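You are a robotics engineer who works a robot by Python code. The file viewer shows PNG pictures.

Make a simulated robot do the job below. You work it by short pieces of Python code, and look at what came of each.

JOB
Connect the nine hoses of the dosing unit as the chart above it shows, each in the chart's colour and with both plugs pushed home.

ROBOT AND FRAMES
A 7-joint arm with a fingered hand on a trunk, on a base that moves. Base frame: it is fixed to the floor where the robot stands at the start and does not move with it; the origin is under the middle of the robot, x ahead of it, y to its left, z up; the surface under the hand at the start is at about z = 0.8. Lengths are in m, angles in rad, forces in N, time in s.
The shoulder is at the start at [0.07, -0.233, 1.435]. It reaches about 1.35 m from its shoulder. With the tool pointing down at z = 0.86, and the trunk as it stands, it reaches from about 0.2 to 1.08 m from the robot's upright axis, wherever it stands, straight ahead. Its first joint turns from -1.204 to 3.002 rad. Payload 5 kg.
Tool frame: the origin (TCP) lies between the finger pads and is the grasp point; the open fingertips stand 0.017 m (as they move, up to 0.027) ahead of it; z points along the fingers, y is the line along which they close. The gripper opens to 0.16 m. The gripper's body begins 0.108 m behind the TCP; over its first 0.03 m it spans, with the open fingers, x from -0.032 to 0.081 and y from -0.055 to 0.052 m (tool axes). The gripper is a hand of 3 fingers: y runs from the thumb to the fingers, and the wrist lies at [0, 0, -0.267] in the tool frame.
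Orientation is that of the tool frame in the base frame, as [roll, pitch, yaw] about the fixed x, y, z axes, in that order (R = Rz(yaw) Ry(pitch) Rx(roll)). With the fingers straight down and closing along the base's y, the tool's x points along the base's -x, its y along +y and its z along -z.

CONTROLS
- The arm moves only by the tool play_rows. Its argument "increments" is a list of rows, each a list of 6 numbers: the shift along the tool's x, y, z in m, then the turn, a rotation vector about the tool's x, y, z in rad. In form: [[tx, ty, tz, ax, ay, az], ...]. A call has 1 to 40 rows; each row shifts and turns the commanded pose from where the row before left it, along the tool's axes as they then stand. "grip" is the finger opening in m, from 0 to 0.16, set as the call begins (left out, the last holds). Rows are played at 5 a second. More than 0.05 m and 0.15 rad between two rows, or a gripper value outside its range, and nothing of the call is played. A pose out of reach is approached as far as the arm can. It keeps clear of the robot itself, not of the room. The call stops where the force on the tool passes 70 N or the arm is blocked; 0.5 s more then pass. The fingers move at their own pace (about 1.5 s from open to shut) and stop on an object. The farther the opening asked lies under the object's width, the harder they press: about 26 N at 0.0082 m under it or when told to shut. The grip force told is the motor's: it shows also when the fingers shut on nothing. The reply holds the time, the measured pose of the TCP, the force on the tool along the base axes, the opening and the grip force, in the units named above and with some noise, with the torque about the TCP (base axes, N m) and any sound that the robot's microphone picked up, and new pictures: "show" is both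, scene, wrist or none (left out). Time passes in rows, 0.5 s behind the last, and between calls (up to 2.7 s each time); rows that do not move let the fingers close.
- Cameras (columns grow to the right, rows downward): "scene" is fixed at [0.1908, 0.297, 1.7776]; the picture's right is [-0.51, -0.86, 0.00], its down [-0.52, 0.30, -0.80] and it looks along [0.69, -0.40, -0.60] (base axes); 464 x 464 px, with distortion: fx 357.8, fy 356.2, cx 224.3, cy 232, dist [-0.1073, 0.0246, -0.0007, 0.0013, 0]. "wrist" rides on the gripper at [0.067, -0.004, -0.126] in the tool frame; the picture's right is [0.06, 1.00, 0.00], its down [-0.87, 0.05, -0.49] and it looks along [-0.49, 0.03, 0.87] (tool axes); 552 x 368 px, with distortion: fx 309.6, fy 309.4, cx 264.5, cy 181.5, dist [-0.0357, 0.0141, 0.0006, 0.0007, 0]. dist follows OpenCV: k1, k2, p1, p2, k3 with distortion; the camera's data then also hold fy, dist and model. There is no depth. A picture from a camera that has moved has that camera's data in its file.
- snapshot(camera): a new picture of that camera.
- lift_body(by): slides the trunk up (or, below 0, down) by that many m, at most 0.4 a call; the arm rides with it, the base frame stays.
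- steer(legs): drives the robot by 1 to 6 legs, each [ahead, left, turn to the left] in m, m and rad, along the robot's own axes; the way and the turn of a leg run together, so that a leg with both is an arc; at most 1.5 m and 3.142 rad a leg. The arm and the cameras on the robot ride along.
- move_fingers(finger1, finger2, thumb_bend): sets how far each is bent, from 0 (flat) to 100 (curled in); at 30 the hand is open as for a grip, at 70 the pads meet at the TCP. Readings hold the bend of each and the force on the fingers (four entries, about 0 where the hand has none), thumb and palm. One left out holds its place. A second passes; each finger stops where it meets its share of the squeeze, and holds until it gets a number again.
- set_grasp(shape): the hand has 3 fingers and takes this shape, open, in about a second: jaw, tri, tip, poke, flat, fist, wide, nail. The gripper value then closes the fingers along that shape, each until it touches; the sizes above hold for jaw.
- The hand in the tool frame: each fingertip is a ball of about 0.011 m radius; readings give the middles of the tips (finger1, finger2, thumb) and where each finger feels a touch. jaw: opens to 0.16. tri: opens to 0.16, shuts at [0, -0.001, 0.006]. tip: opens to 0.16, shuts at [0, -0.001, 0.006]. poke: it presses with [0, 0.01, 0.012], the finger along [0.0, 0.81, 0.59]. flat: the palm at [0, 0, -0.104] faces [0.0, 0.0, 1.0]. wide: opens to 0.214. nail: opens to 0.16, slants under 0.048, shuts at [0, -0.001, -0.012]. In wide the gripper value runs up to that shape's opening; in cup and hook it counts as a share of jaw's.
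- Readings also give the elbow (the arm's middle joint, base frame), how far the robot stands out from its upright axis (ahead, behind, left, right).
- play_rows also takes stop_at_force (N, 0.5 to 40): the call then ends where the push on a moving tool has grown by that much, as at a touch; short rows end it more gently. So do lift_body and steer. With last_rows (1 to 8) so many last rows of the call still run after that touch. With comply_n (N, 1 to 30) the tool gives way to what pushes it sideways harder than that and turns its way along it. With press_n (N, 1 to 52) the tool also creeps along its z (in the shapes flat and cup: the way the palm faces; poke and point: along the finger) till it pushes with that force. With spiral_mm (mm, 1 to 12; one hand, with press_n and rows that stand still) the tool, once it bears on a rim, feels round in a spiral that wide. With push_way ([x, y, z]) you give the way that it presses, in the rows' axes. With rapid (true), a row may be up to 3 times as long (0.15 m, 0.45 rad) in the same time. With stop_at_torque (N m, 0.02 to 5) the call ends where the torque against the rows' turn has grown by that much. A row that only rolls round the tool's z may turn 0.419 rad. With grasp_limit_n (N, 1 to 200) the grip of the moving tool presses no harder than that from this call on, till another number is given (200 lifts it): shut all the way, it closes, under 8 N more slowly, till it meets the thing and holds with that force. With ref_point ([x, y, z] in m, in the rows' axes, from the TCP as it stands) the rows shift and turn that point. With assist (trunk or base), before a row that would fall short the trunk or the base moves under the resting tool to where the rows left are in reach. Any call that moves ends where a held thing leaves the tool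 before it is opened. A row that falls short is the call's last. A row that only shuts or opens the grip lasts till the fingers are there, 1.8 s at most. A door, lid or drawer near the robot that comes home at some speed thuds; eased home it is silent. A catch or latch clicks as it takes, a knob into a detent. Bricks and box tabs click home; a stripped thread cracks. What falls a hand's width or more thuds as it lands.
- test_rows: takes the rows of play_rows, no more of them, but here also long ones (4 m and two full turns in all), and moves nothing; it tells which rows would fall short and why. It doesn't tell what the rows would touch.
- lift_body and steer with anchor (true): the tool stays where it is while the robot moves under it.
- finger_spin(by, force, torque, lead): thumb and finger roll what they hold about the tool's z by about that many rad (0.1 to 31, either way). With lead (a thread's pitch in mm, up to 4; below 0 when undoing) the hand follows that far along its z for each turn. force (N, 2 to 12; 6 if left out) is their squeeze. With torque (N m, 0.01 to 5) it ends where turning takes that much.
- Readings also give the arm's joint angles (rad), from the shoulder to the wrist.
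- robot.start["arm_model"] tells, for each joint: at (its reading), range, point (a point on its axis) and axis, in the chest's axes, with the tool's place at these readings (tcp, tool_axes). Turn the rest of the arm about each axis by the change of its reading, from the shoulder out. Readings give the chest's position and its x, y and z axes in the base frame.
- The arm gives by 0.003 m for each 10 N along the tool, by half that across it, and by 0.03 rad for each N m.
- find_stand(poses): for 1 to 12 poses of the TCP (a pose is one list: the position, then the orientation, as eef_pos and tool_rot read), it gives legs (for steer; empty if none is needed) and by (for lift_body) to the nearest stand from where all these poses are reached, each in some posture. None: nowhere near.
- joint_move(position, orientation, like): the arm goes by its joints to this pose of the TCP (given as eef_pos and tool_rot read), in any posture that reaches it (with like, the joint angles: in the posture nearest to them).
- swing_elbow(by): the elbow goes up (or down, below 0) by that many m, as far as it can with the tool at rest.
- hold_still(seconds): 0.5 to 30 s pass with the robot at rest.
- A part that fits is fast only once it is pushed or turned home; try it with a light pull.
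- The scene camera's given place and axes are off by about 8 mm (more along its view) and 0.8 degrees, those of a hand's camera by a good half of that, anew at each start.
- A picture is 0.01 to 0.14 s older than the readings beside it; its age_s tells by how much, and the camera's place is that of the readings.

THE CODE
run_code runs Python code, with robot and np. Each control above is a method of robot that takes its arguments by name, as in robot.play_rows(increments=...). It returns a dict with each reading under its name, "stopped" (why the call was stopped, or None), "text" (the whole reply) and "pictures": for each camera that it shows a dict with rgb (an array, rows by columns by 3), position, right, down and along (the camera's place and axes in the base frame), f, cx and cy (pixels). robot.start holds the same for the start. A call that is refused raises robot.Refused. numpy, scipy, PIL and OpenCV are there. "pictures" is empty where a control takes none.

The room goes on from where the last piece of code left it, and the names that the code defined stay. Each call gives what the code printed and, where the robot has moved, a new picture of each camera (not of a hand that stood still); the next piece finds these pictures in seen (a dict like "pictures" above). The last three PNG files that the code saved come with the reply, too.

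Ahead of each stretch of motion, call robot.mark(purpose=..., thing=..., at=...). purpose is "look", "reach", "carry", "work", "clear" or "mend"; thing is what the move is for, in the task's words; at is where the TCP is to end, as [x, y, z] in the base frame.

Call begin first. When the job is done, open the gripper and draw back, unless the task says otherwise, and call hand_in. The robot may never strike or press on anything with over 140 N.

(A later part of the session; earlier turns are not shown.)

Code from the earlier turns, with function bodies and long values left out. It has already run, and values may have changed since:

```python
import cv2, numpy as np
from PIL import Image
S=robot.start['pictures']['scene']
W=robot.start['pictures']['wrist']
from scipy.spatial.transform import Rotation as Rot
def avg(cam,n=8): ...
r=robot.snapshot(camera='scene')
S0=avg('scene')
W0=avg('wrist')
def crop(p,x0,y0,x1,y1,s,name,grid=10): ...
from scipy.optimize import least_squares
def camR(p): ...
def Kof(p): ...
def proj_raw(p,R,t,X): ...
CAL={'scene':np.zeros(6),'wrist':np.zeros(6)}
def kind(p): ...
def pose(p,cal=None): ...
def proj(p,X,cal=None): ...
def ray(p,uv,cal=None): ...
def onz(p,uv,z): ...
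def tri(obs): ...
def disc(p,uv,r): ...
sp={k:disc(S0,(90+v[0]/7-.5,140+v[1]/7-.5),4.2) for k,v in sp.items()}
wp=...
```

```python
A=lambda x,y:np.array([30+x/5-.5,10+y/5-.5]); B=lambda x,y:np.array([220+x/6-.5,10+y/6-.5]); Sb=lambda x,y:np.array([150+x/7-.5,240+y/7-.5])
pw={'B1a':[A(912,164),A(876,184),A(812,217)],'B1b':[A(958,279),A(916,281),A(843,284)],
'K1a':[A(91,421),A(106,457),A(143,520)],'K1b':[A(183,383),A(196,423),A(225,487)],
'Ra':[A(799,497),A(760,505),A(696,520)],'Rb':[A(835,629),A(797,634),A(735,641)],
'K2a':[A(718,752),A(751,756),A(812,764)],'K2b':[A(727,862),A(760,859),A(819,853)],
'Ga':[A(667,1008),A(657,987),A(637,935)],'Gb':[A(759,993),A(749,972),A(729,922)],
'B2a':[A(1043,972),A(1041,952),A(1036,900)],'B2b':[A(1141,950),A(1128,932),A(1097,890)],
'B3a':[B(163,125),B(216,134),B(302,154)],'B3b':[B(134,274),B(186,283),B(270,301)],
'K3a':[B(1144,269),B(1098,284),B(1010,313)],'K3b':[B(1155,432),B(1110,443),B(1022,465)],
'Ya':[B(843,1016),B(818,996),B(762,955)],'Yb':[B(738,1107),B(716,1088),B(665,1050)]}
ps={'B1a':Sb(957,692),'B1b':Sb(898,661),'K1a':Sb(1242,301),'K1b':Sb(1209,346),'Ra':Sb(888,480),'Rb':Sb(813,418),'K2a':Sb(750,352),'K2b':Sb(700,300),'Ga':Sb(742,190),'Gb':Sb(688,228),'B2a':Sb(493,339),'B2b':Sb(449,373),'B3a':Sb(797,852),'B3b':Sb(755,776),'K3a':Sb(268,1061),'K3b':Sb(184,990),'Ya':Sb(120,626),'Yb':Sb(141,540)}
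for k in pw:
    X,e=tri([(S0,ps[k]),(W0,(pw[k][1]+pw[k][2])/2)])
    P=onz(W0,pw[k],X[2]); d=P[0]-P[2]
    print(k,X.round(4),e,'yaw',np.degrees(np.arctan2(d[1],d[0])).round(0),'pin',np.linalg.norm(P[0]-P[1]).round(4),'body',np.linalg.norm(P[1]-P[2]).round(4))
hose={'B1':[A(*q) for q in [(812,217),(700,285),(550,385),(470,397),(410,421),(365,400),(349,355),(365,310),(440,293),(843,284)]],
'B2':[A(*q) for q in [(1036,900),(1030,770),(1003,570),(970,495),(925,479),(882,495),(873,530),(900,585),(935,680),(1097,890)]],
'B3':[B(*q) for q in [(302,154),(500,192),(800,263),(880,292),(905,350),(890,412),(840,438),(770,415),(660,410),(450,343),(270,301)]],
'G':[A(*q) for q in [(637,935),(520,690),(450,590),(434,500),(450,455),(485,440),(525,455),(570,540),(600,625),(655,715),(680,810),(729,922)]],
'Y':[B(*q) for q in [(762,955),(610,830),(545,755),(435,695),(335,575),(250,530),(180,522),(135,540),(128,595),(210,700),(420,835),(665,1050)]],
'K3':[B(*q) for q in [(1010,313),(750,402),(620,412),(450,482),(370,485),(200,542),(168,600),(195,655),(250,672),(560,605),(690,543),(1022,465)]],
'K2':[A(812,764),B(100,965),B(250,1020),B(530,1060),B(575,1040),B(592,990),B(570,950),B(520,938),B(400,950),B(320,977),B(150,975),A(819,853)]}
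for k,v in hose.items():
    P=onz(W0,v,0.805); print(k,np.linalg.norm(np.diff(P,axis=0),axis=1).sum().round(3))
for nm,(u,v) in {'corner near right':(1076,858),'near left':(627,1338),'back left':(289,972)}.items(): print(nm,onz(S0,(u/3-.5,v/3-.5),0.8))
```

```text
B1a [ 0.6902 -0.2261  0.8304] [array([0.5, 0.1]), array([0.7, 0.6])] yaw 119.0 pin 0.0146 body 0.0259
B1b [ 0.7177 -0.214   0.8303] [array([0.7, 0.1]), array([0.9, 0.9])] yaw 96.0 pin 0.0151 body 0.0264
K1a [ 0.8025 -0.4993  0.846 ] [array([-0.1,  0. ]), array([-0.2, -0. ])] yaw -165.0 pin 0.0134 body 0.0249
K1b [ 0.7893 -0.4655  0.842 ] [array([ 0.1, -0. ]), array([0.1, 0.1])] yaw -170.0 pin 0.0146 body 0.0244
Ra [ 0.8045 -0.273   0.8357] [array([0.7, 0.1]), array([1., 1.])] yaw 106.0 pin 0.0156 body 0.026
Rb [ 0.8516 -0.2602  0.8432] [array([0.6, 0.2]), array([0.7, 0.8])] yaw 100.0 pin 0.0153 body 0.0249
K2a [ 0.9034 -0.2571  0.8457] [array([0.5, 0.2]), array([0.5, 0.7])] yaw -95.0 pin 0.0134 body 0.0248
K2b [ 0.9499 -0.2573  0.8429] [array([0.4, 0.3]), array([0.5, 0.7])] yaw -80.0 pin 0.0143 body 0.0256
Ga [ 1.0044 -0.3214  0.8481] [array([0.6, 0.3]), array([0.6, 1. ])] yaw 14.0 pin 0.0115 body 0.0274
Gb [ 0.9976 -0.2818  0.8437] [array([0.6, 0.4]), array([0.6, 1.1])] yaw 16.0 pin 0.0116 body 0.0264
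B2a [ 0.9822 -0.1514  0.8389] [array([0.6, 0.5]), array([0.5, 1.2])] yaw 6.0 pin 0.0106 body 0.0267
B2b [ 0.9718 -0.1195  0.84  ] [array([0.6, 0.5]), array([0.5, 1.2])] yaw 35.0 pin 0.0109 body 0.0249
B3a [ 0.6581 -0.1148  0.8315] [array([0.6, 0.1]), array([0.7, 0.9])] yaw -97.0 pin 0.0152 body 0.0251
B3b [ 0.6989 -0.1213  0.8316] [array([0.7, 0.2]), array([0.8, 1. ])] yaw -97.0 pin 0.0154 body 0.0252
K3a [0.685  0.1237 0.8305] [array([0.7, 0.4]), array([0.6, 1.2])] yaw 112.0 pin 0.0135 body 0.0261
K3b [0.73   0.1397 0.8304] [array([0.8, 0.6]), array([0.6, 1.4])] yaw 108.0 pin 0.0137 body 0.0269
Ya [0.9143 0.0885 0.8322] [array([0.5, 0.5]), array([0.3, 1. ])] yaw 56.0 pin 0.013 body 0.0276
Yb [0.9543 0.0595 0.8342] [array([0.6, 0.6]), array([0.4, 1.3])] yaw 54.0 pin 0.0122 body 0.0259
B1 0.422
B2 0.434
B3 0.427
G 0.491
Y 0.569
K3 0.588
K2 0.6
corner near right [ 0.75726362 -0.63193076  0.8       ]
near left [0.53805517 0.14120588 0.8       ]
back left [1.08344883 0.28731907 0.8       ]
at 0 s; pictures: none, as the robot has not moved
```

```python
OBS=[]  # (picture, name, uv, sigma)
def light(p): return {k:v for k,v in p.items() if k not in('all',)}
for k in sp: OBS.append((S0,k,sp[k],.25))
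for k in wp: OBS.append((W0,k,wp[k],.25 if k!='W1' else .5))
for k in pw:
    OBS.append((S0,'p'+k,ps[k],.5)); OBS.append((W0,'p'+k,(pw[k][1]+pw[k][2])/2,.4))
# unit: x,y of M2C, yaw, zM, zW, zC, zT, port pitch, mixer pitch, can v0, can pitch, can depth, tap v0, tap pitch, tap depth, water depth, plug z
U0=np.array([1.058,-.119,.272,1.043,1.184,.905,.916,.05,.16,.2,.1,0,-.19,.09,0,0,.835])
def ports(U):
    x,y,a,zM,zW,zC,zT,pp,mp,cv,cp,cd,tv,tp,td,wd,_=U
    u=np.array([np.cos(a),np.sin(a),0]);v=np.array([-np.sin(a),np.cos(a),0]);o=np.array([x,y,0]);Z=np.array([0,0,1.])
    P={}
    for i in range(3):
        for j,n in enumerate('HCO'): P[f'M{i+1}{n}']=o+v*((1-i)*mp+(1-j)*pp)+Z*zM
        P[f'W{i+1}']=o+v*((1-i)*mp+pp)+Z*zW+u*wd
        P[['WASH','SURF','KIT'][i]]=o+v*(cv+(1-i)*cp)+Z*zC+u*cd
        P['T'+'ABC'[i]]=o+v*(tv+(1-i)*tp)+Z*zT+u*td
    return P
EXTRA=[]
def BA(verbose=True):
    global U,PORT,PL0,uu,vv
    names=sorted({o[1] for o in OBS if o[1][0]=='p'})
    init=[onz([o for o in OBS if o[1]==n][-1][0],[o for o in OBS if o[1]==n][-1][2],.835)[:2] for n in names]
    groups={}
    for o in OBS: groups.setdefault(id(o[0]),[]).append(o)
    gs=list(groups.values())
    nW=len(gs)
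    x0=np.r_[CAL['scene'],CAL['wrist'],U0,np.ravel(init),np.zeros(6*nW)]
    def un(x):
        P=ports(x[12:29]); 
        for i,n in enumerate(names): P[n]=np.r_[x[29+2*i:31+2*i],x[28]]
        return {'scene':x[:6],'wrist':x[6:12]},P
    o0=29+2*len(names)
    def res(x):
        cal,P=un(x); r=[]
        for gi,g in enumerate(gs):
            d=x[o0+6*gi:o0+6*gi+6]; k=kind(g[0][0]); c=dict(cal); c[k]=cal[k]+d
            r.append(((proj(g[0][0],np.array([P[o[1]] for o in g]),c)-np.array([o[2] for o in g]))/np.array([o[3] for o in g])[:,None]).ravel())
            r.append(d/np.array([.0003]*3+[.0008]*3)*(1 if k=='wrist' else 100))
        r.append(x[:6]/np.array([.006,.006,.01,.01,.01,.01])); r.append(x[6:12]/np.array([.003,.003,.005,.006,.006,.006]))
        r.append(x[[23,26,27]]/.004)
        for f in EXTRA: r.append(np.atleast_1d(f(cal,x[12:29],P)))
        return np.concatenate(r)
    s=least_squares(res,x0,loss='soft_l1',f_scale=2,x_scale=.001)
    cal,P=un(s.x); CAL.update(cal); U=s.x[12:29]; U0[:]=U; PORT=ports(U); PL0={n[1:]:P[n] for n in names}
    uu=np.array([np.cos(U[2]),np.sin(U[2]),0]); vv=np.array([-uu[1],uu[0],0])
    sd=np.sqrt(np.diag(np.linalg.inv(s.jac.T@s.jac)))
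    if verbose:
        print('rms',np.sqrt(np.mean(s.fun**2)).round(2),'cal',{k:v.round(4) for k,v in cal.items()},'sd wrist',sd[6:12].round(4)); print('U',U.round(4),'\nsd',sd[12:29].round(4))
    return s
s=BA()
for k,v in PORT.items(): print(k,v.round(4))
for k in pw:
    P=onz(W0,pw[k],U[-1]); d=P[0]-P[2]; print(k,PL0[k].round(4),np.degrees(np.arctan2(d[1],d[0])).round(0),np.linalg.norm(P[0]-P[1]).round(4),np.linalg.norm(P[1]-P[2]).round(4),'u,v',((PL0[k]-PORT['M2C'])@uu).round(3),((PL0[k]-PORT['M2C'])@vv).round(3))
```

```text
rms 0.5 cal {'scene': array([ 0.0026, -0.0081, -0.0026, -0.0127, -0.0015, -0.0027]), 'wrist': array([ 0.001 , -0.001 ,  0.0033, -0.001 , -0.0044,  0.    ])} sd wrist [0.003  0.0029 0.005  0.0047 0.0035 0.0045]
U [ 1.0625e+00 -1.2030e-01  2.7430e-01  1.0337e+00  1.1777e+00  8.9150e-01
  8.9470e-01  5.0000e-02  1.5980e-01  1.9930e-01  9.9900e-02 -3.0000e-04
 -1.9980e-01  9.9900e-02 -1.8000e-03 -1.6000e-03  8.1540e-01] 
sd [0.0089 0.004  0.0056 0.0086 0.0068 0.0106 0.011  0.0008 0.0025 0.0031
 0.0016 0.0013 0.0038 0.0017 0.0025 0.0012 0.0115]
M1H [1.0057 0.0816 1.0337]
M1C [1.0192 0.0335 1.0337]
M1O [ 1.0328 -0.0147  1.0337]
W1 [1.0041 0.0812 1.1777]
WASH [0.9812 0.1675 0.8915]
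TA [ 1.0878 -0.217   0.8947]
M2H [ 1.049  -0.0722  1.0337]
M2C [ 1.0625 -0.1203  1.0337]
M2O [ 1.0761 -0.1685  1.0337]
W2 [ 1.0474 -0.0726  1.1777]
SURF [1.0082 0.0714 0.8915]
TB [ 1.1149 -0.3131  0.8947]
M3H [ 1.0922 -0.226   1.0337]
M3C [ 1.1058 -0.2741  1.0337]
M3O [ 1.1193 -0.3223  1.0337]
W3 [ 1.0907 -0.2264  1.1777]
KIT [ 1.0353 -0.0247  0.8915]
TC [ 1.1419 -0.4093  0.8947]
B1a [ 0.6916 -0.2308  0.8154] 118.0 0.0149 0.0264 u,v -0.387 -0.006
B1b [ 0.7192 -0.2187  0.8154] 96.0 0.0155 0.0269 u,v -0.357 -0.002
K1a [ 0.8124 -0.5202  0.8154] -165.0 0.0141 0.0261 u,v -0.349 -0.317
K1b [ 0.7971 -0.4824  0.8154] -170.0 0.0152 0.0254 u,v -0.354 -0.277
Ra [ 0.8094 -0.281   0.8154] 106.0 0.016 0.0268 u,v -0.287 -0.086
Rb [ 0.8613 -0.2698  0.8154] 100.0 0.016 0.0261 u,v -0.234 -0.089
K2a [ 0.9167 -0.2672  0.8154] -95.0 0.014 0.026 u,v -0.18 -0.102
K2b [ 0.9635 -0.2665  0.8154] -80.0 0.015 0.0267 u,v -0.135 -0.114
Ga [ 1.0233 -0.3357  0.8154] 14.0 0.0122 0.0289 u,v -0.096 -0.197
Gb [ 1.013  -0.2925  0.8154] 16.0 0.0121 0.0276 u,v -0.094 -0.152
B2a [ 0.9933 -0.156   0.8154] 6.0 0.0109 0.0277 u,v -0.076 -0.016
B2b [ 0.9834 -0.1231  0.8154] 35.0 0.0113 0.0259 u,v -0.077 0.019
B3a [ 0.6589 -0.1175  0.8154] -97.0 0.0155 0.0256 u,v -0.388 0.112
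B3b [ 0.7003 -0.1243  0.8154] -97.0 0.0158 0.0258 u,v -0.35 0.094
K3a [0.6862 0.1251 0.8154] 112.0 0.0138 0.0266 u,v -0.296 0.338
K3b [0.7317 0.1411 0.8154] 108.0 0.0139 0.0274 u,v -0.248 0.341
Ya [0.9202 0.0898 0.8154] 56.0 0.0133 0.0281 u,v -0.08 0.241
Yb [0.9616 0.0604 0.8154] 54.0 0.0125 0.0265 u,v -0.048 0.201
at 0 s; pictures: none, as the robot has not moved
```

```python
EXTRA[:]=[lambda cal,U,P:np.r_[(U[7]-.05)/.0002,(U[8]-.16)/.0004,(U[9]-.2)/.0005,(U[10]-.1)/.0003,(U[12]+.2)/.0005,(U[13]-.1)/.0003,U[11]/.001,U[14]/.001,U[15]/.001]]
s=BA()
LAST=dict(robot.start)
def Rof(r): return Rot.from_euler('xyz',r['tool_rot']).as_matrix()
def cur(): return np.array(LAST['eef_pos']),Rof(LAST)
def RT(psi,tau):
    psi,tau=np.radians([psi,tau]); z=np.array([np.sin(tau)*np.cos(psi),np.sin(tau)*np.sin(psi),-np.cos(tau)]); y=np.array([-np.sin(psi),np.cos(psi),0])
    return np.stack([np.cross(y,z),y,z],1)
def rel(p0,R0,p1,R1): return list(R0.T@(p1-p0))+list(Rot.from_matrix(R0.T@R1).as_rotvec())
def show(r,keys=('stopped','time','eef_pos','wrist_force','opening','finger_force','joint angles')):
    print({k:r.get(k) for k in keys})
def upd(r):
    global LAST
    LAST=r; return r
robot.mark(purpose='reach',thing='yellow hose plug',at=[0.96,0.06,0.82])
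r=upd(robot.set_grasp(shape='tip')); print(r['text'])
p0,R0=cur()
for k in ['Yb','Gb','K2b','K1b','K3b','Rb','B1b','B3b']:
    P=onz(W0,pw[k],U[-1]); d=P[0]-P[2]; psi=np.degrees(np.arctan2(d[1],d[0]))
    t=robot.test_rows(increments=[rel(p0,R0,PL0[k]+[0,0,.15],RT(psi,38)),rel(PL0[k]+[0,0,.15],RT(psi,38),PL0[k],RT(psi,38))]); print(k,psi.round(),t['text'])
for k in ['WASH','TC','M3O','W1','W3']:
    t=robot.test_rows(increments=[rel(p0,R0,PORT[k]-.013*uu,RT(15.7,38))]); print(k,t['text'])
```

```text
rms 0.51 cal {'scene': array([ 0.0019, -0.0086, -0.0036, -0.0133, -0.0017, -0.0025]), 'wrist': array([ 0.0008, -0.0011,  0.0035, -0.0015, -0.003 ,  0.0003])} sd wrist [0.0028 0.0029 0.0048 0.0042 0.0031 0.0044]
U [ 1.0632e+00 -1.1970e-01  2.7340e-01  1.0332e+00  1.1770e+00  8.9070e-01
  8.9310e-01  5.0000e-02  1.5990e-01  1.9980e-01  1.0000e-01 -2.0000e-04
 -2.0020e-01  1.0000e-01 -8.0000e-04 -9.0000e-04  8.1460e-01] 
sd [0.0039 0.0039 0.0053 0.0048 0.0047 0.0051 0.005  0.0001 0.0003 0.0004
 0.0002 0.0008 0.0005 0.0002 0.0008 0.0008 0.0051]
time: 0.9
eef_pos: [0.6846, -0.1134, 1.2851]
tool_rot: [3.139, -0.003, 3.141]
wrist_force: [0.8, 0.6, 0.0]
moment: [-0.02, -0.04, -0.02]
opening: 0.16
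finger_force: 0.0
shape: tip
bend: [30.0, 30.0, 30.0]
finger forces: [0.1, 0.0, 0.1, 0.0, 0.0, 0.1]
fingertips: [[0.0148, 0.0903, 0.0069], [-0.0148, 0.0893, 0.0066], [0.0003, -0.0919, 0.0053]]
joint angles: [2.086, 0.564, -1.796, 1.96, -1.461, 0.417, 1.37]
elbow: [0.5028, -0.5019, 1.6726]
trunk travel left (down, up): [-0.825, 0.115]
robot x, y, heading: [-0.0028, -0.0001, -0.001]
stands out: [0.742, 0.28, 0.28, 0.593]
chest position: [0.0059, -0.0048, 1.4337]
chest axes: [[1.0, 0.0, -0.0045], [0.0, 1.0, 0.0034], [0.0045, -0.0034, 1.0]]
Yb 54.0 every row is in reach
fingertips at the last pose, as now bent (base frame): [[0.886, 0.11, 0.803], [0.9, 0.13, 0.822], [1.039, 0.012, 0.815]]
Gb 16.0 every row is in reach
fingertips at the last pose, as now bent (base frame): [[0.983, -0.205, 0.804], [1.005, -0.199, 0.823], [1.043, -0.377, 0.816]]
K2b -80.0 every row is in reach
fingertips at the last pose, as now bent (base frame): [[1.052, -0.241, 0.805], [1.056, -0.264, 0.823], [0.875, -0.282, 0.815]]
K1b -170.0 would fall short: row 1, 2 (row 1: joint 3, 5 at its end (1 is at the shoulder); short by 0.117 m and 0.698 rad; another posture of the arm reaches the last pose; with assist the robot looks for a place from which the rows are in reach)
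fingertips at the last pose, as now bent (base frame): [[0.821, -0.567, 0.805], [0.798, -0.571, 0.823], [0.78, -0.389, 0.815]]
K3b 108.0 every row is in reach
fingertips at the last pose, as now bent (base frame): [[0.65, 0.109, 0.803], [0.642, 0.132, 0.821], [0.819, 0.176, 0.814]]
Rb 100.0 every row is in reach
fingertips at the last pose, as now bent (base frame): [[0.776, -0.291, 0.804], [0.771, -0.267, 0.822], [0.953, -0.247, 0.815]]
B1b 96.0 every row is in reach
fingertips at the last pose, as now bent (base frame): [[0.632, -0.232, 0.803], [0.629, -0.209, 0.822], [0.812, -0.204, 0.815]]
B3b -97.0 would fall short: row 1, 2 (row 1: joint 5, 7 at its end (1 is at the shoulder); short by 0.034 m and 0.192 rad; the last pose is in reach with the trunk moved by -0.45 m; with assist the robot looks for a place from which the rows are in reach)
fingertips at the last pose, as now bent (base frame): [[0.792, -0.126, 0.804], [0.789, -0.149, 0.822], [0.61, -0.113, 0.814]]
WASH every row is in reach
fingertips at the last pose, as now bent (base frame): [[0.938, 0.252, 0.879], [0.961, 0.259, 0.898], [0.998, 0.08, 0.891]]
TC every row is in reach
fingertips at the last pose, as now bent (base frame): [[1.1, -0.326, 0.884], [1.123, -0.319, 0.902], [1.16, -0.498, 0.895]]
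M3O every row is in reach
fingertips at the last pose, as now bent (base frame): [[1.076, -0.238, 1.023], [1.099, -0.232, 1.042], [1.136, -0.41, 1.035]]
W1 every row is in reach
fingertips at the last pose, as now bent (base frame): [[0.961, 0.166, 1.166], [0.984, 0.173, 1.184], [1.021, -0.006, 1.177]]
W3 every row is in reach
fingertips at the last pose, as now bent (base frame): [[1.048, -0.142, 1.167], [1.07, -0.135, 1.185], [1.107, -0.314, 1.178]]
at 1 s; pictures: scene, wrist
```

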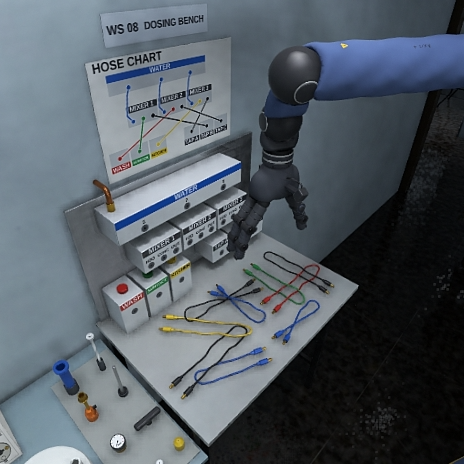

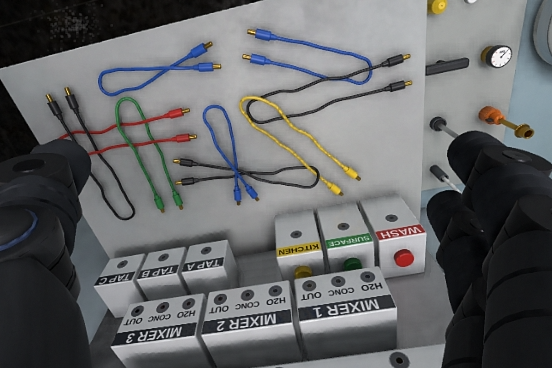

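```python
def ang(R,ref=None):
    # heading, tilt, bank
    y=R[:,1]; psi=np.degrees(np.arctan2(-y[0],y[1]))
    if ref is not None: psi+=360*np.round((ref-psi)/360)
    h=np.array([np.cos(np.radians(psi)),np.sin(np.radians(psi)),0]); z=R[:,2]
    return psi,np.degrees(np.arctan2(z@h,-z[2]))
PSI=[0.]
def path(wps,vmax=.042,wmax=.135,blend=.06,acc=.016,vend=None,start=None):
    # wps: (pos, heading, tilt[, R final]) ; returns rows and poses
    p0,R0=start if start else cur(); a0=ang(R0,PSI[0])
    Q=[np.r_[p0,a0]]+[np.r_[w[0],w[1],w[2]] for w in wps]
    Rfin=wps[-1][3] if len(wps[-1])>3 else None
    k=np.radians(1)*vmax/wmax
    def dist(a,b): return max(np.linalg.norm(a[:3]-b[:3]),k*np.linalg.norm(a[3:]-b[3:]),1e-9)
    D=[Q[0]]
    for i in range(1,len(Q)):
        a=D[-1]
        if i<len(Q)-1:
            f1=min(.5,blend/max(np.linalg.norm(Q[i][:3]-Q[i-1][:3]),1e-6)); f2=min(.5,blend/max(np.linalg.norm(Q[i][:3]-Q[i+1][:3]),1e-6))
            e=Q[i]+(Q[i-1]-Q[i])*f1; g=Q[i]+(Q[i+1]-Q[i])*f2
            D+=[a+(e-a)*t for t in np.linspace(0,1,40)[1:]]+[(1-t)**2*e+2*t*(1-t)*Q[i]+t*t*g for t in np.linspace(0,1,40)[1:]]
        else: D+=[a+(Q[i]-a)*t for t in np.linspace(0,1,40)[1:]]
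    D=np.array(D); s=np.r_[0,np.cumsum([dist(D[i],D[i+1]) for i in range(len(D)-1)])]; L=s[-1]
    for n in range(1,200):
        v=np.array([min(vmax,acc*(i+.7),(acc*.75)*(n-i-.4)) for i in range(n)])
        if v.sum()>=L: break
    t=np.cumsum(v)/v.sum()*L
    E0=Rot.from_matrix(RT(*a0).T@R0).as_rotvec(); E1=np.zeros(3) if Rfin is None else Rot.from_matrix(RT(*Q[-1][3:]).T@Rfin).as_rotvec()
    rows=[];poses=[];p,R=p0,R0
    for ti in t:
        q=np.array([np.interp(ti,s,D[:,j]) for j in range(5)]); f=ti/L
        R1=RT(q[3],q[4])@Rot.from_rotvec(E0*(1-f)+E1*f).as_matrix()
        rows.append([float(x) for x in rel(p,R,q[:3],R1)]); p,R=q[:3],R1; poses.append((p,R))
    return rows,poses
def go(wps,grip=None,kw={},test=True,**pk):
    rows,poses=path(wps,**pk)
    if test and 'assist' not in kw:
        t=robot.test_rows(increments=rows[:40])
        if not t['text'].startswith('every row'): raise RuntimeError(t['text'])
    for i in range(0,len(rows),40):
        a=dict(increments=rows[i:i+40],**kw)
        if grip is not None: a['grip']=grip
        r=upd(robot.play_rows(**a))
        if r['stopped']: break
    PSI[0]=ang(Rof(r),wps[-1][1])[0]
    print(len(rows),'rows; err mm',((np.array(r['eef_pos'])-wps[-1][0])*1000).round(1),'ang',np.round(ang(Rof(r),PSI[0]),1)); show(r)
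    return r
R=RT(54,38); tgt=PL0['Yb']-R[:,2]*.10+[0,0,.01]
robot.mark(purpose='reach',thing='yellow hose plug',at=[float(x) for x in PL0['Yb']])
r=go([(tgt,54,38)],grip=.04)
print(r['text'])
W1=avg('wrist',4);S1=avg('scene',4)
crop(W1,0,0,552,368,2.5,'a.png',20);crop(S1,100,200,300,400,6,'b.png')
```

```text
14 rows; err mm [1.4 4.  4.3] ang [54. 38.]
{'stopped': None, 'time': 4.9, 'eef_pos': [0.9276, 0.0158, 0.9077], 'wrist_force': [1.2, -0.7, 0.4], 'opening': 0.0398, 'finger_force': 0.1, 'joint angles': [1.571, 0.478, -2.105, 1.539, -0.379, -0.065, 0.101]}
time: 4.9
eef_pos: [0.9276, 0.0158, 0.9077]
tool_rot: [-3.14, 0.663, -2.198]
wrist_force: [1.2, -0.7, 0.4]
moment: [0.0, -0.01, -0.03]
opening: 0.0398
finger_force: 0.1
shape: tip
bend: [60.0, 60.0, 60.0]
finger forces: [0.0, 0.1, 0.0, 0.0, 0.0, 0.0]
fingertips: [[0.0152, 0.0302, 0.0063], [-0.0144, 0.0298, 0.0059], [-0.0002, -0.0318, 0.0046]]
joint angles: [1.571, 0.478, -2.105, 1.539, -0.379, -0.065, 0.101]
elbow: [0.5849, -0.4637, 1.4121]
joints allow a turn about the tool's z of: [3.84, -3.316]
trunk travel left (down, up): [-0.825, 0.115]
robot x, y, heading: [-0.0028, -0.0001, -0.001]
stands out: [0.985, 0.28, 0.28, 0.567]
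chest position: [0.008, -0.0047, 1.4312]
chest axes: [[1.0, 0.0, -0.0054], [0.0, 1.0, 0.0032], [0.0054, -0.0032, 1.0]]
at 5 s; pictures: scene, wrist, a.png, b.png
```

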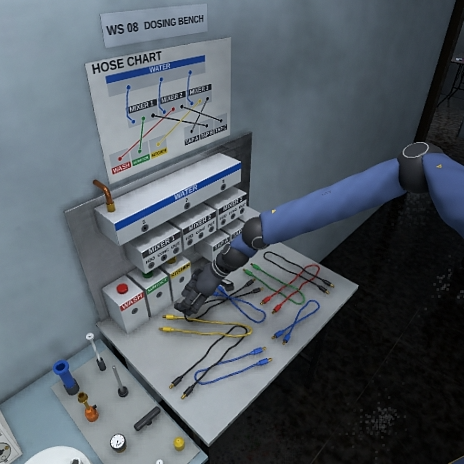

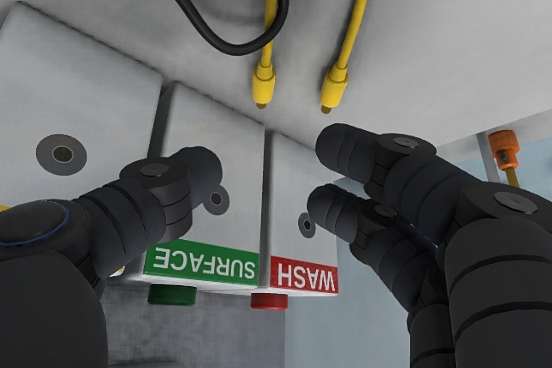

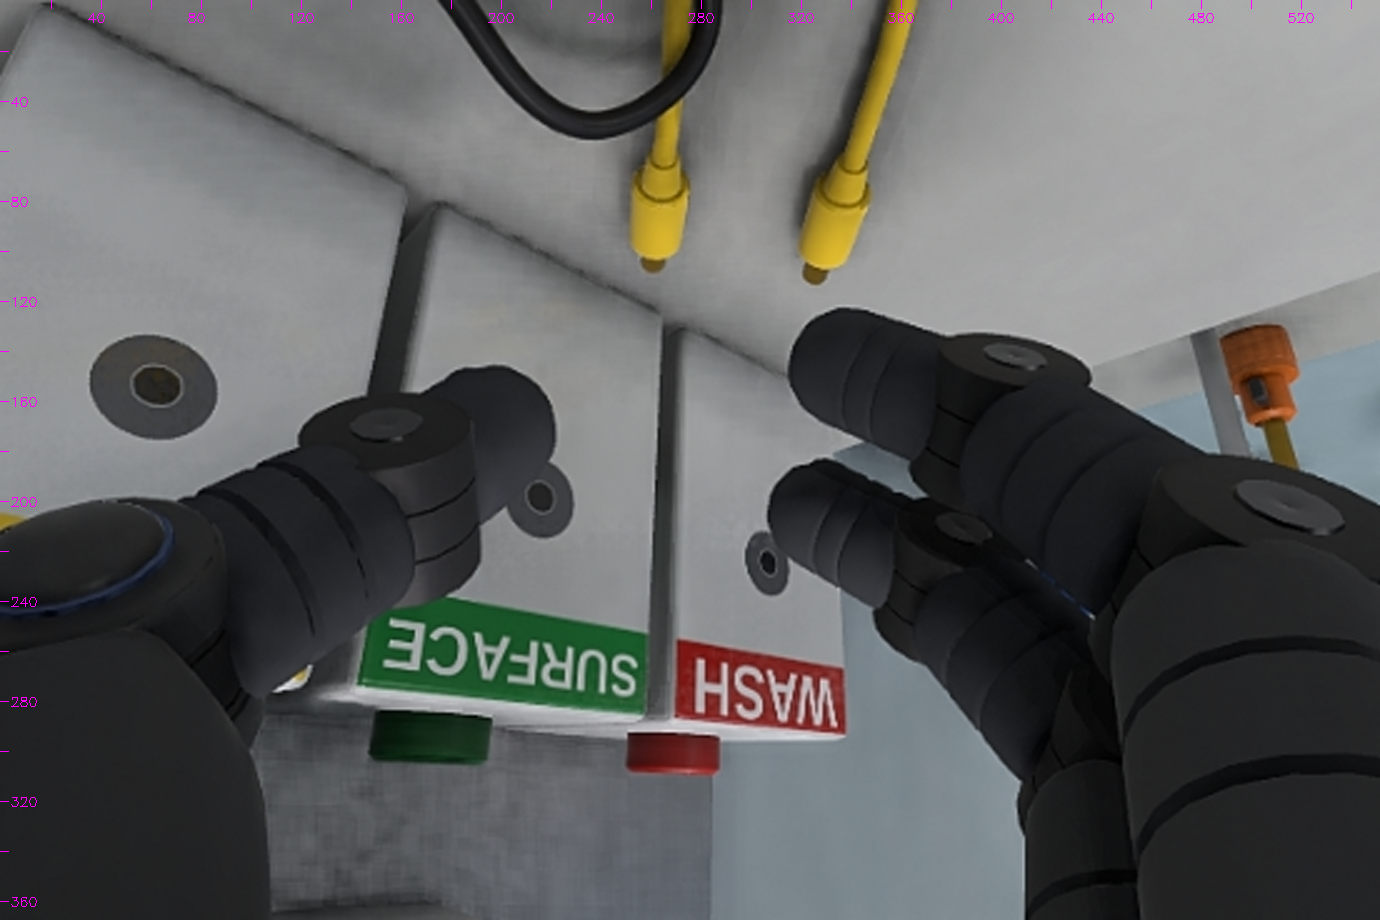

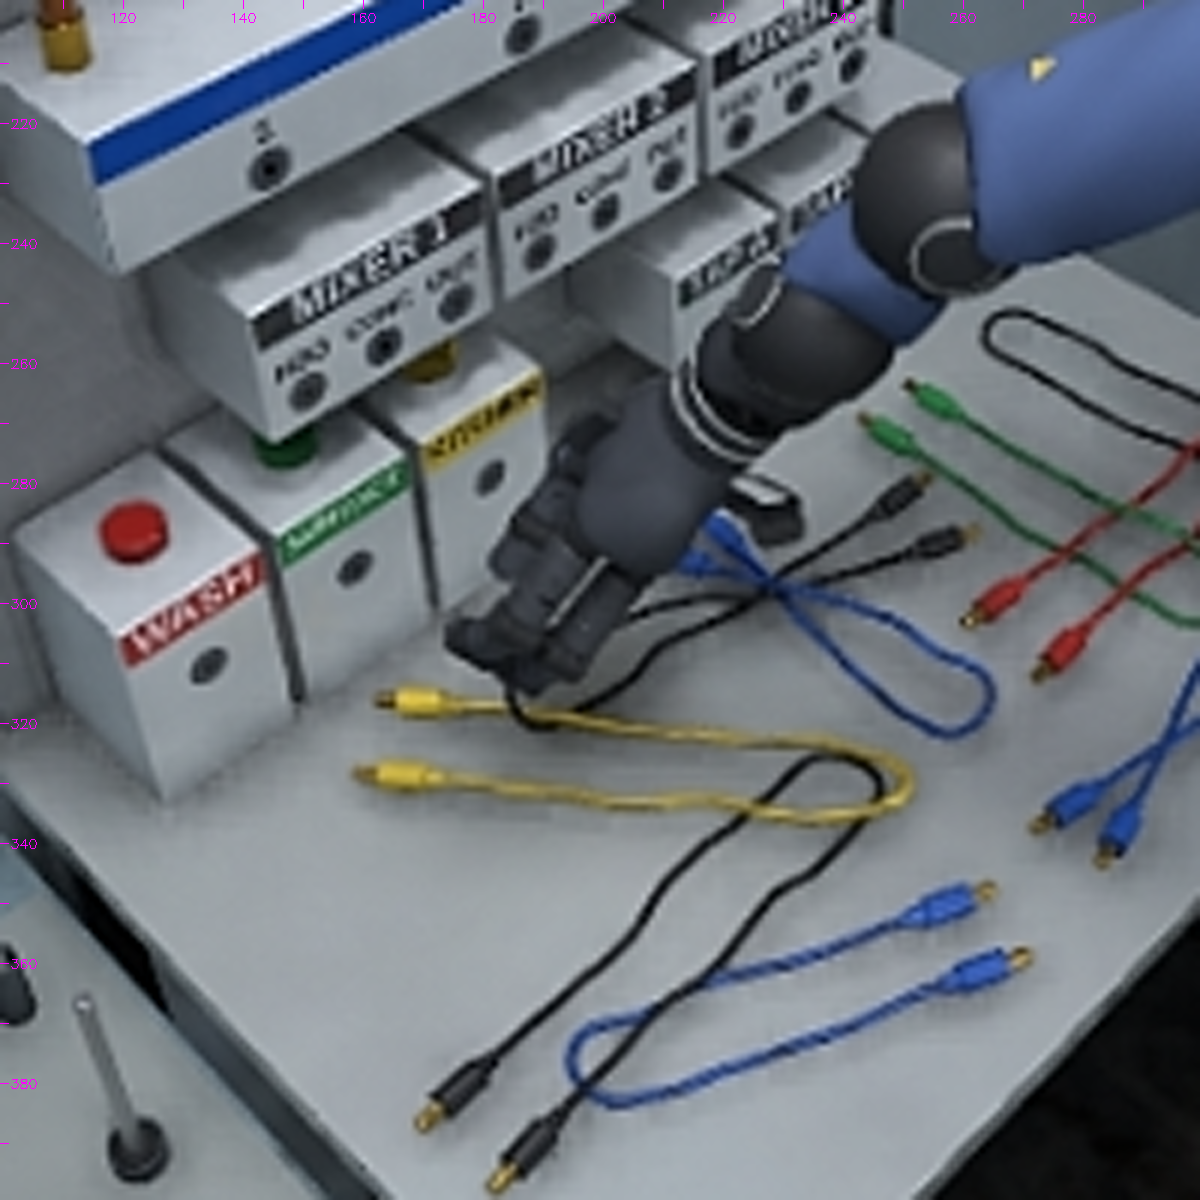

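```python
r=upd(robot.move_fingers(finger2=100)); print(r['text'])
W2=avg('wrist',4);S2=avg('scene',4)
crop(W2,0,0,552,368,2.5,'a.png',20);crop(S2,150,250,250,350,10,'b.png')
```

```text
time: 6.2
eef_pos: [0.9265, 0.016, 0.907]
tool_rot: [3.14, 0.662, -2.197]
wrist_force: [-0.5, 0.1, 0.7]
mean force: [0.08, -0.07, -0.12]
moment: [-0.01, 0.0, -0.02]
opening: 0.0491
finger_force: 0.1
shape: fingers
bend: [60.0, 84.0, 60.0]
finger forces: [0.1, 0.0, 0.0, 0.1, 0.1, 0.1]
fingertips: [[0.0152, 0.0302, 0.0063], [-0.0149, -0.0162, -0.0162], [-0.0002, -0.0318, 0.0046]]
joint angles: [1.571, 0.478, -2.105, 1.539, -0.379, -0.065, 0.101]
elbow: [0.5849, -0.4637, 1.4121]
trunk travel left (down, up): [-0.825, 0.115]
robot x, y, heading: [-0.0028, -0.0001, -0.001]
stands out: [0.984, 0.28, 0.28, 0.568]
chest position: [0.0079, -0.0048, 1.4315]
chest axes: [[1.0, 0.0, -0.0054], [0.0, 1.0, 0.0032], [0.0054, -0.0032, 1.0]]
at 6 s; pictures: scene, wrist, a.png, b.png
```

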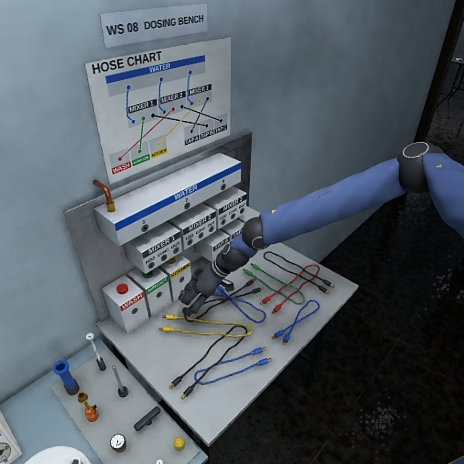

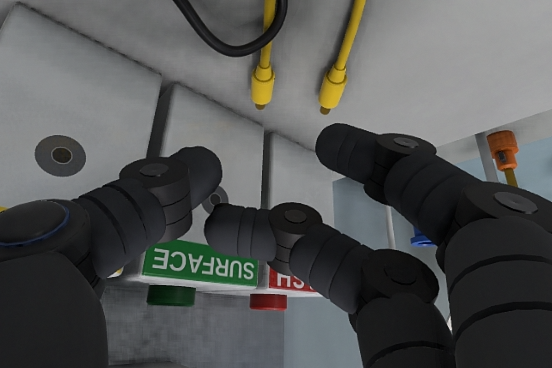

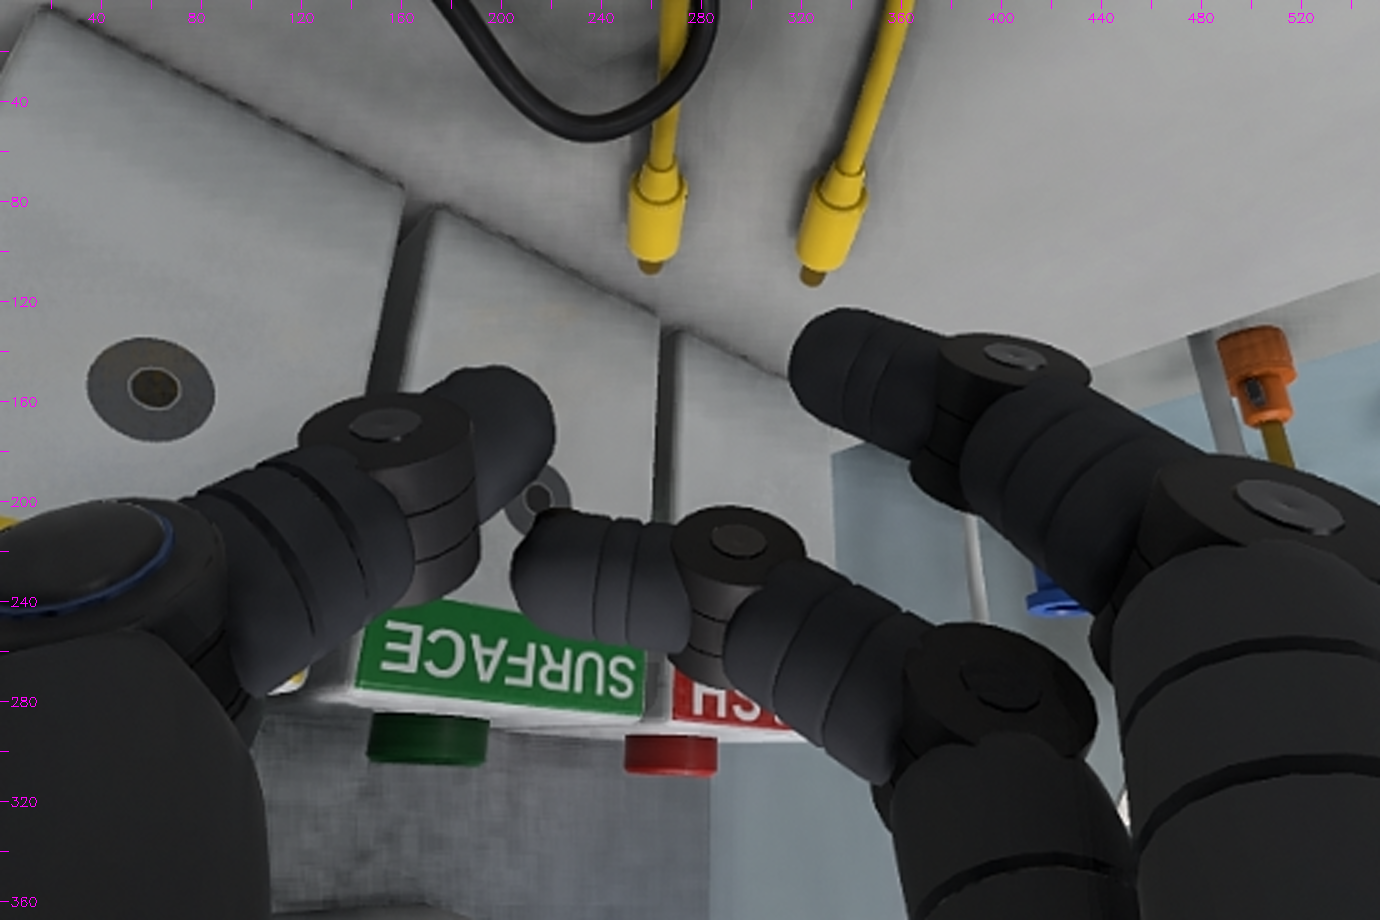

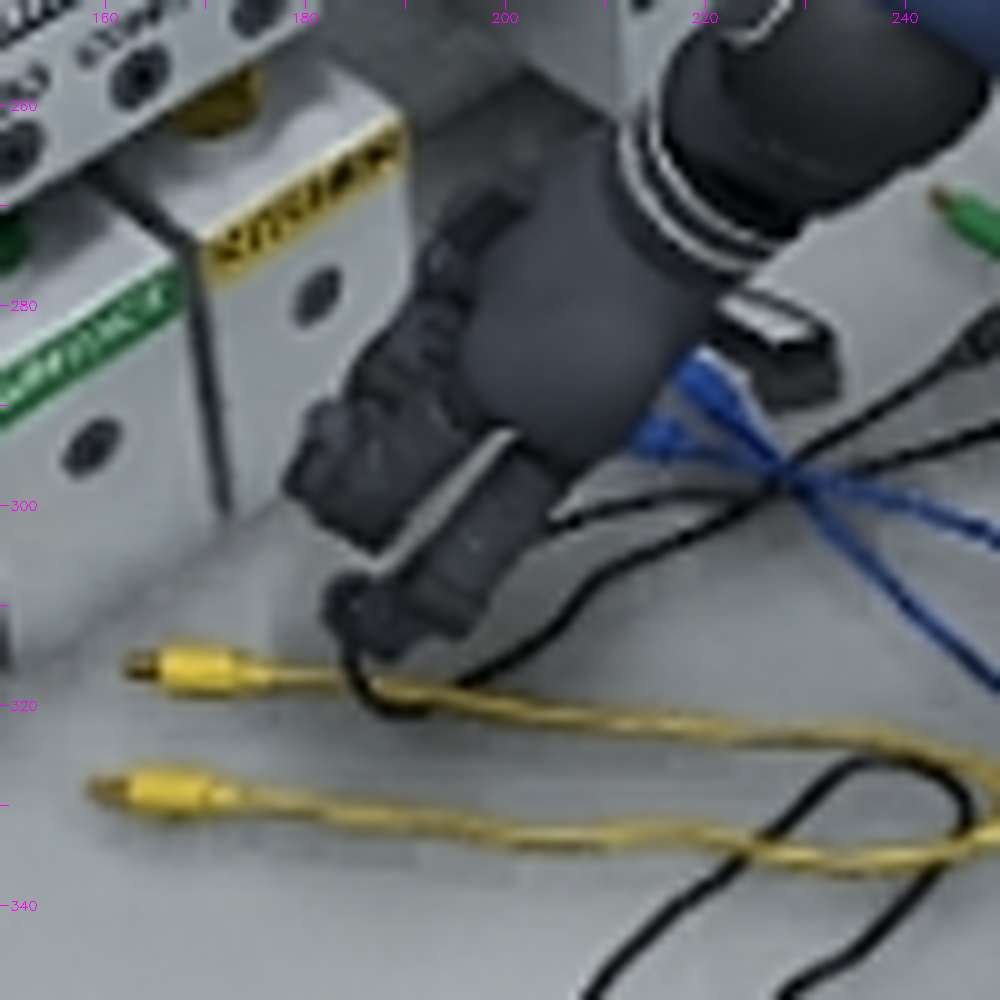

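```python
r=upd(robot.hold_still(seconds=.5)); print(r['bend'],r['fingertips'],r['finger forces'],r['eef_pos'])
W3=avg('wrist',4)
def tool_ray(p,r,uv):
    t,d=ray(p,uv); R=Rof(r); return R.T@(t-np.array(r['eef_pos'])),d@R
def onx(p,r,uv,x):
    t,d=tool_ray(p,r,uv); return (t+d*((x-t[0])/d[:,0])[:,None]).squeeze()
c=lambda x,y:np.array([x/2.5-.5,y/2.5-.5])
print('f1 dip',onx(W2,r,c(1015,356),.015+.012),'f1 pip',onx(W2,r,c(1290,505),.015+.014))
print('f2 dip',onx(W2,r,c(738,540),-.015+.012),'f2 pip',onx(W2,r,c(1002,685),-.015+.014))
print('th dip',onx(W2,r,c(385,424),.012),'th pip',onx(W2,r,c(65,552),.014))
im=crop(W3,0,0,552,368,2.5,None,20)
for f in r['fingertips']:
    X=np.array(r['eef_pos'])+Rof(r)@np.array(f); uv=proj(W3,X)[0]; Rr,t=pose(W3); d=(X-t)@Rr[:,2]
    cv2.circle(im,tuple(int(x) for x in (uv+.5)*2.5),int(.011/d*309.6*2.5),(0,255,0),1)
for k,X in list(PORT.items())+list(PL0.items()):
    uv=proj(W3,X)[0]
    if (X-W3['position'])@W3['along']>.05 and abs(uv).max()<600: cv2.drawMarker(im,tuple(int(x) for x in (uv+.5)*2.5),(255,0,0),0,12)
Image.fromarray(im).save('a.png')
crop(W1,235,50,365,125,10,'b.png')
```

```text
[60.0, 90.0, 43.0] [[0.0152, 0.0302, 0.0063], [-0.0151, -0.025, -0.0297], [0.0005, -0.0301, 0.005]] [0.0, 0.0, 0.0, 0.0, 0.0, 0.1] [0.9265, 0.016, 0.907]
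f1 dip [ 0.027       0.04893582 -0.01828801] f1 pip [ 0.029       0.05934716 -0.05993043]
f2 dip [-0.003       0.01110535 -0.02540387] f2 pip [-0.001       0.04050339 -0.05558441]
th dip [ 0.012      -0.04247543 -0.02181508] th pip [ 0.014      -0.06490977 -0.05796708]
at 7 s; pictures: scene, wrist, a.png, b.png
```

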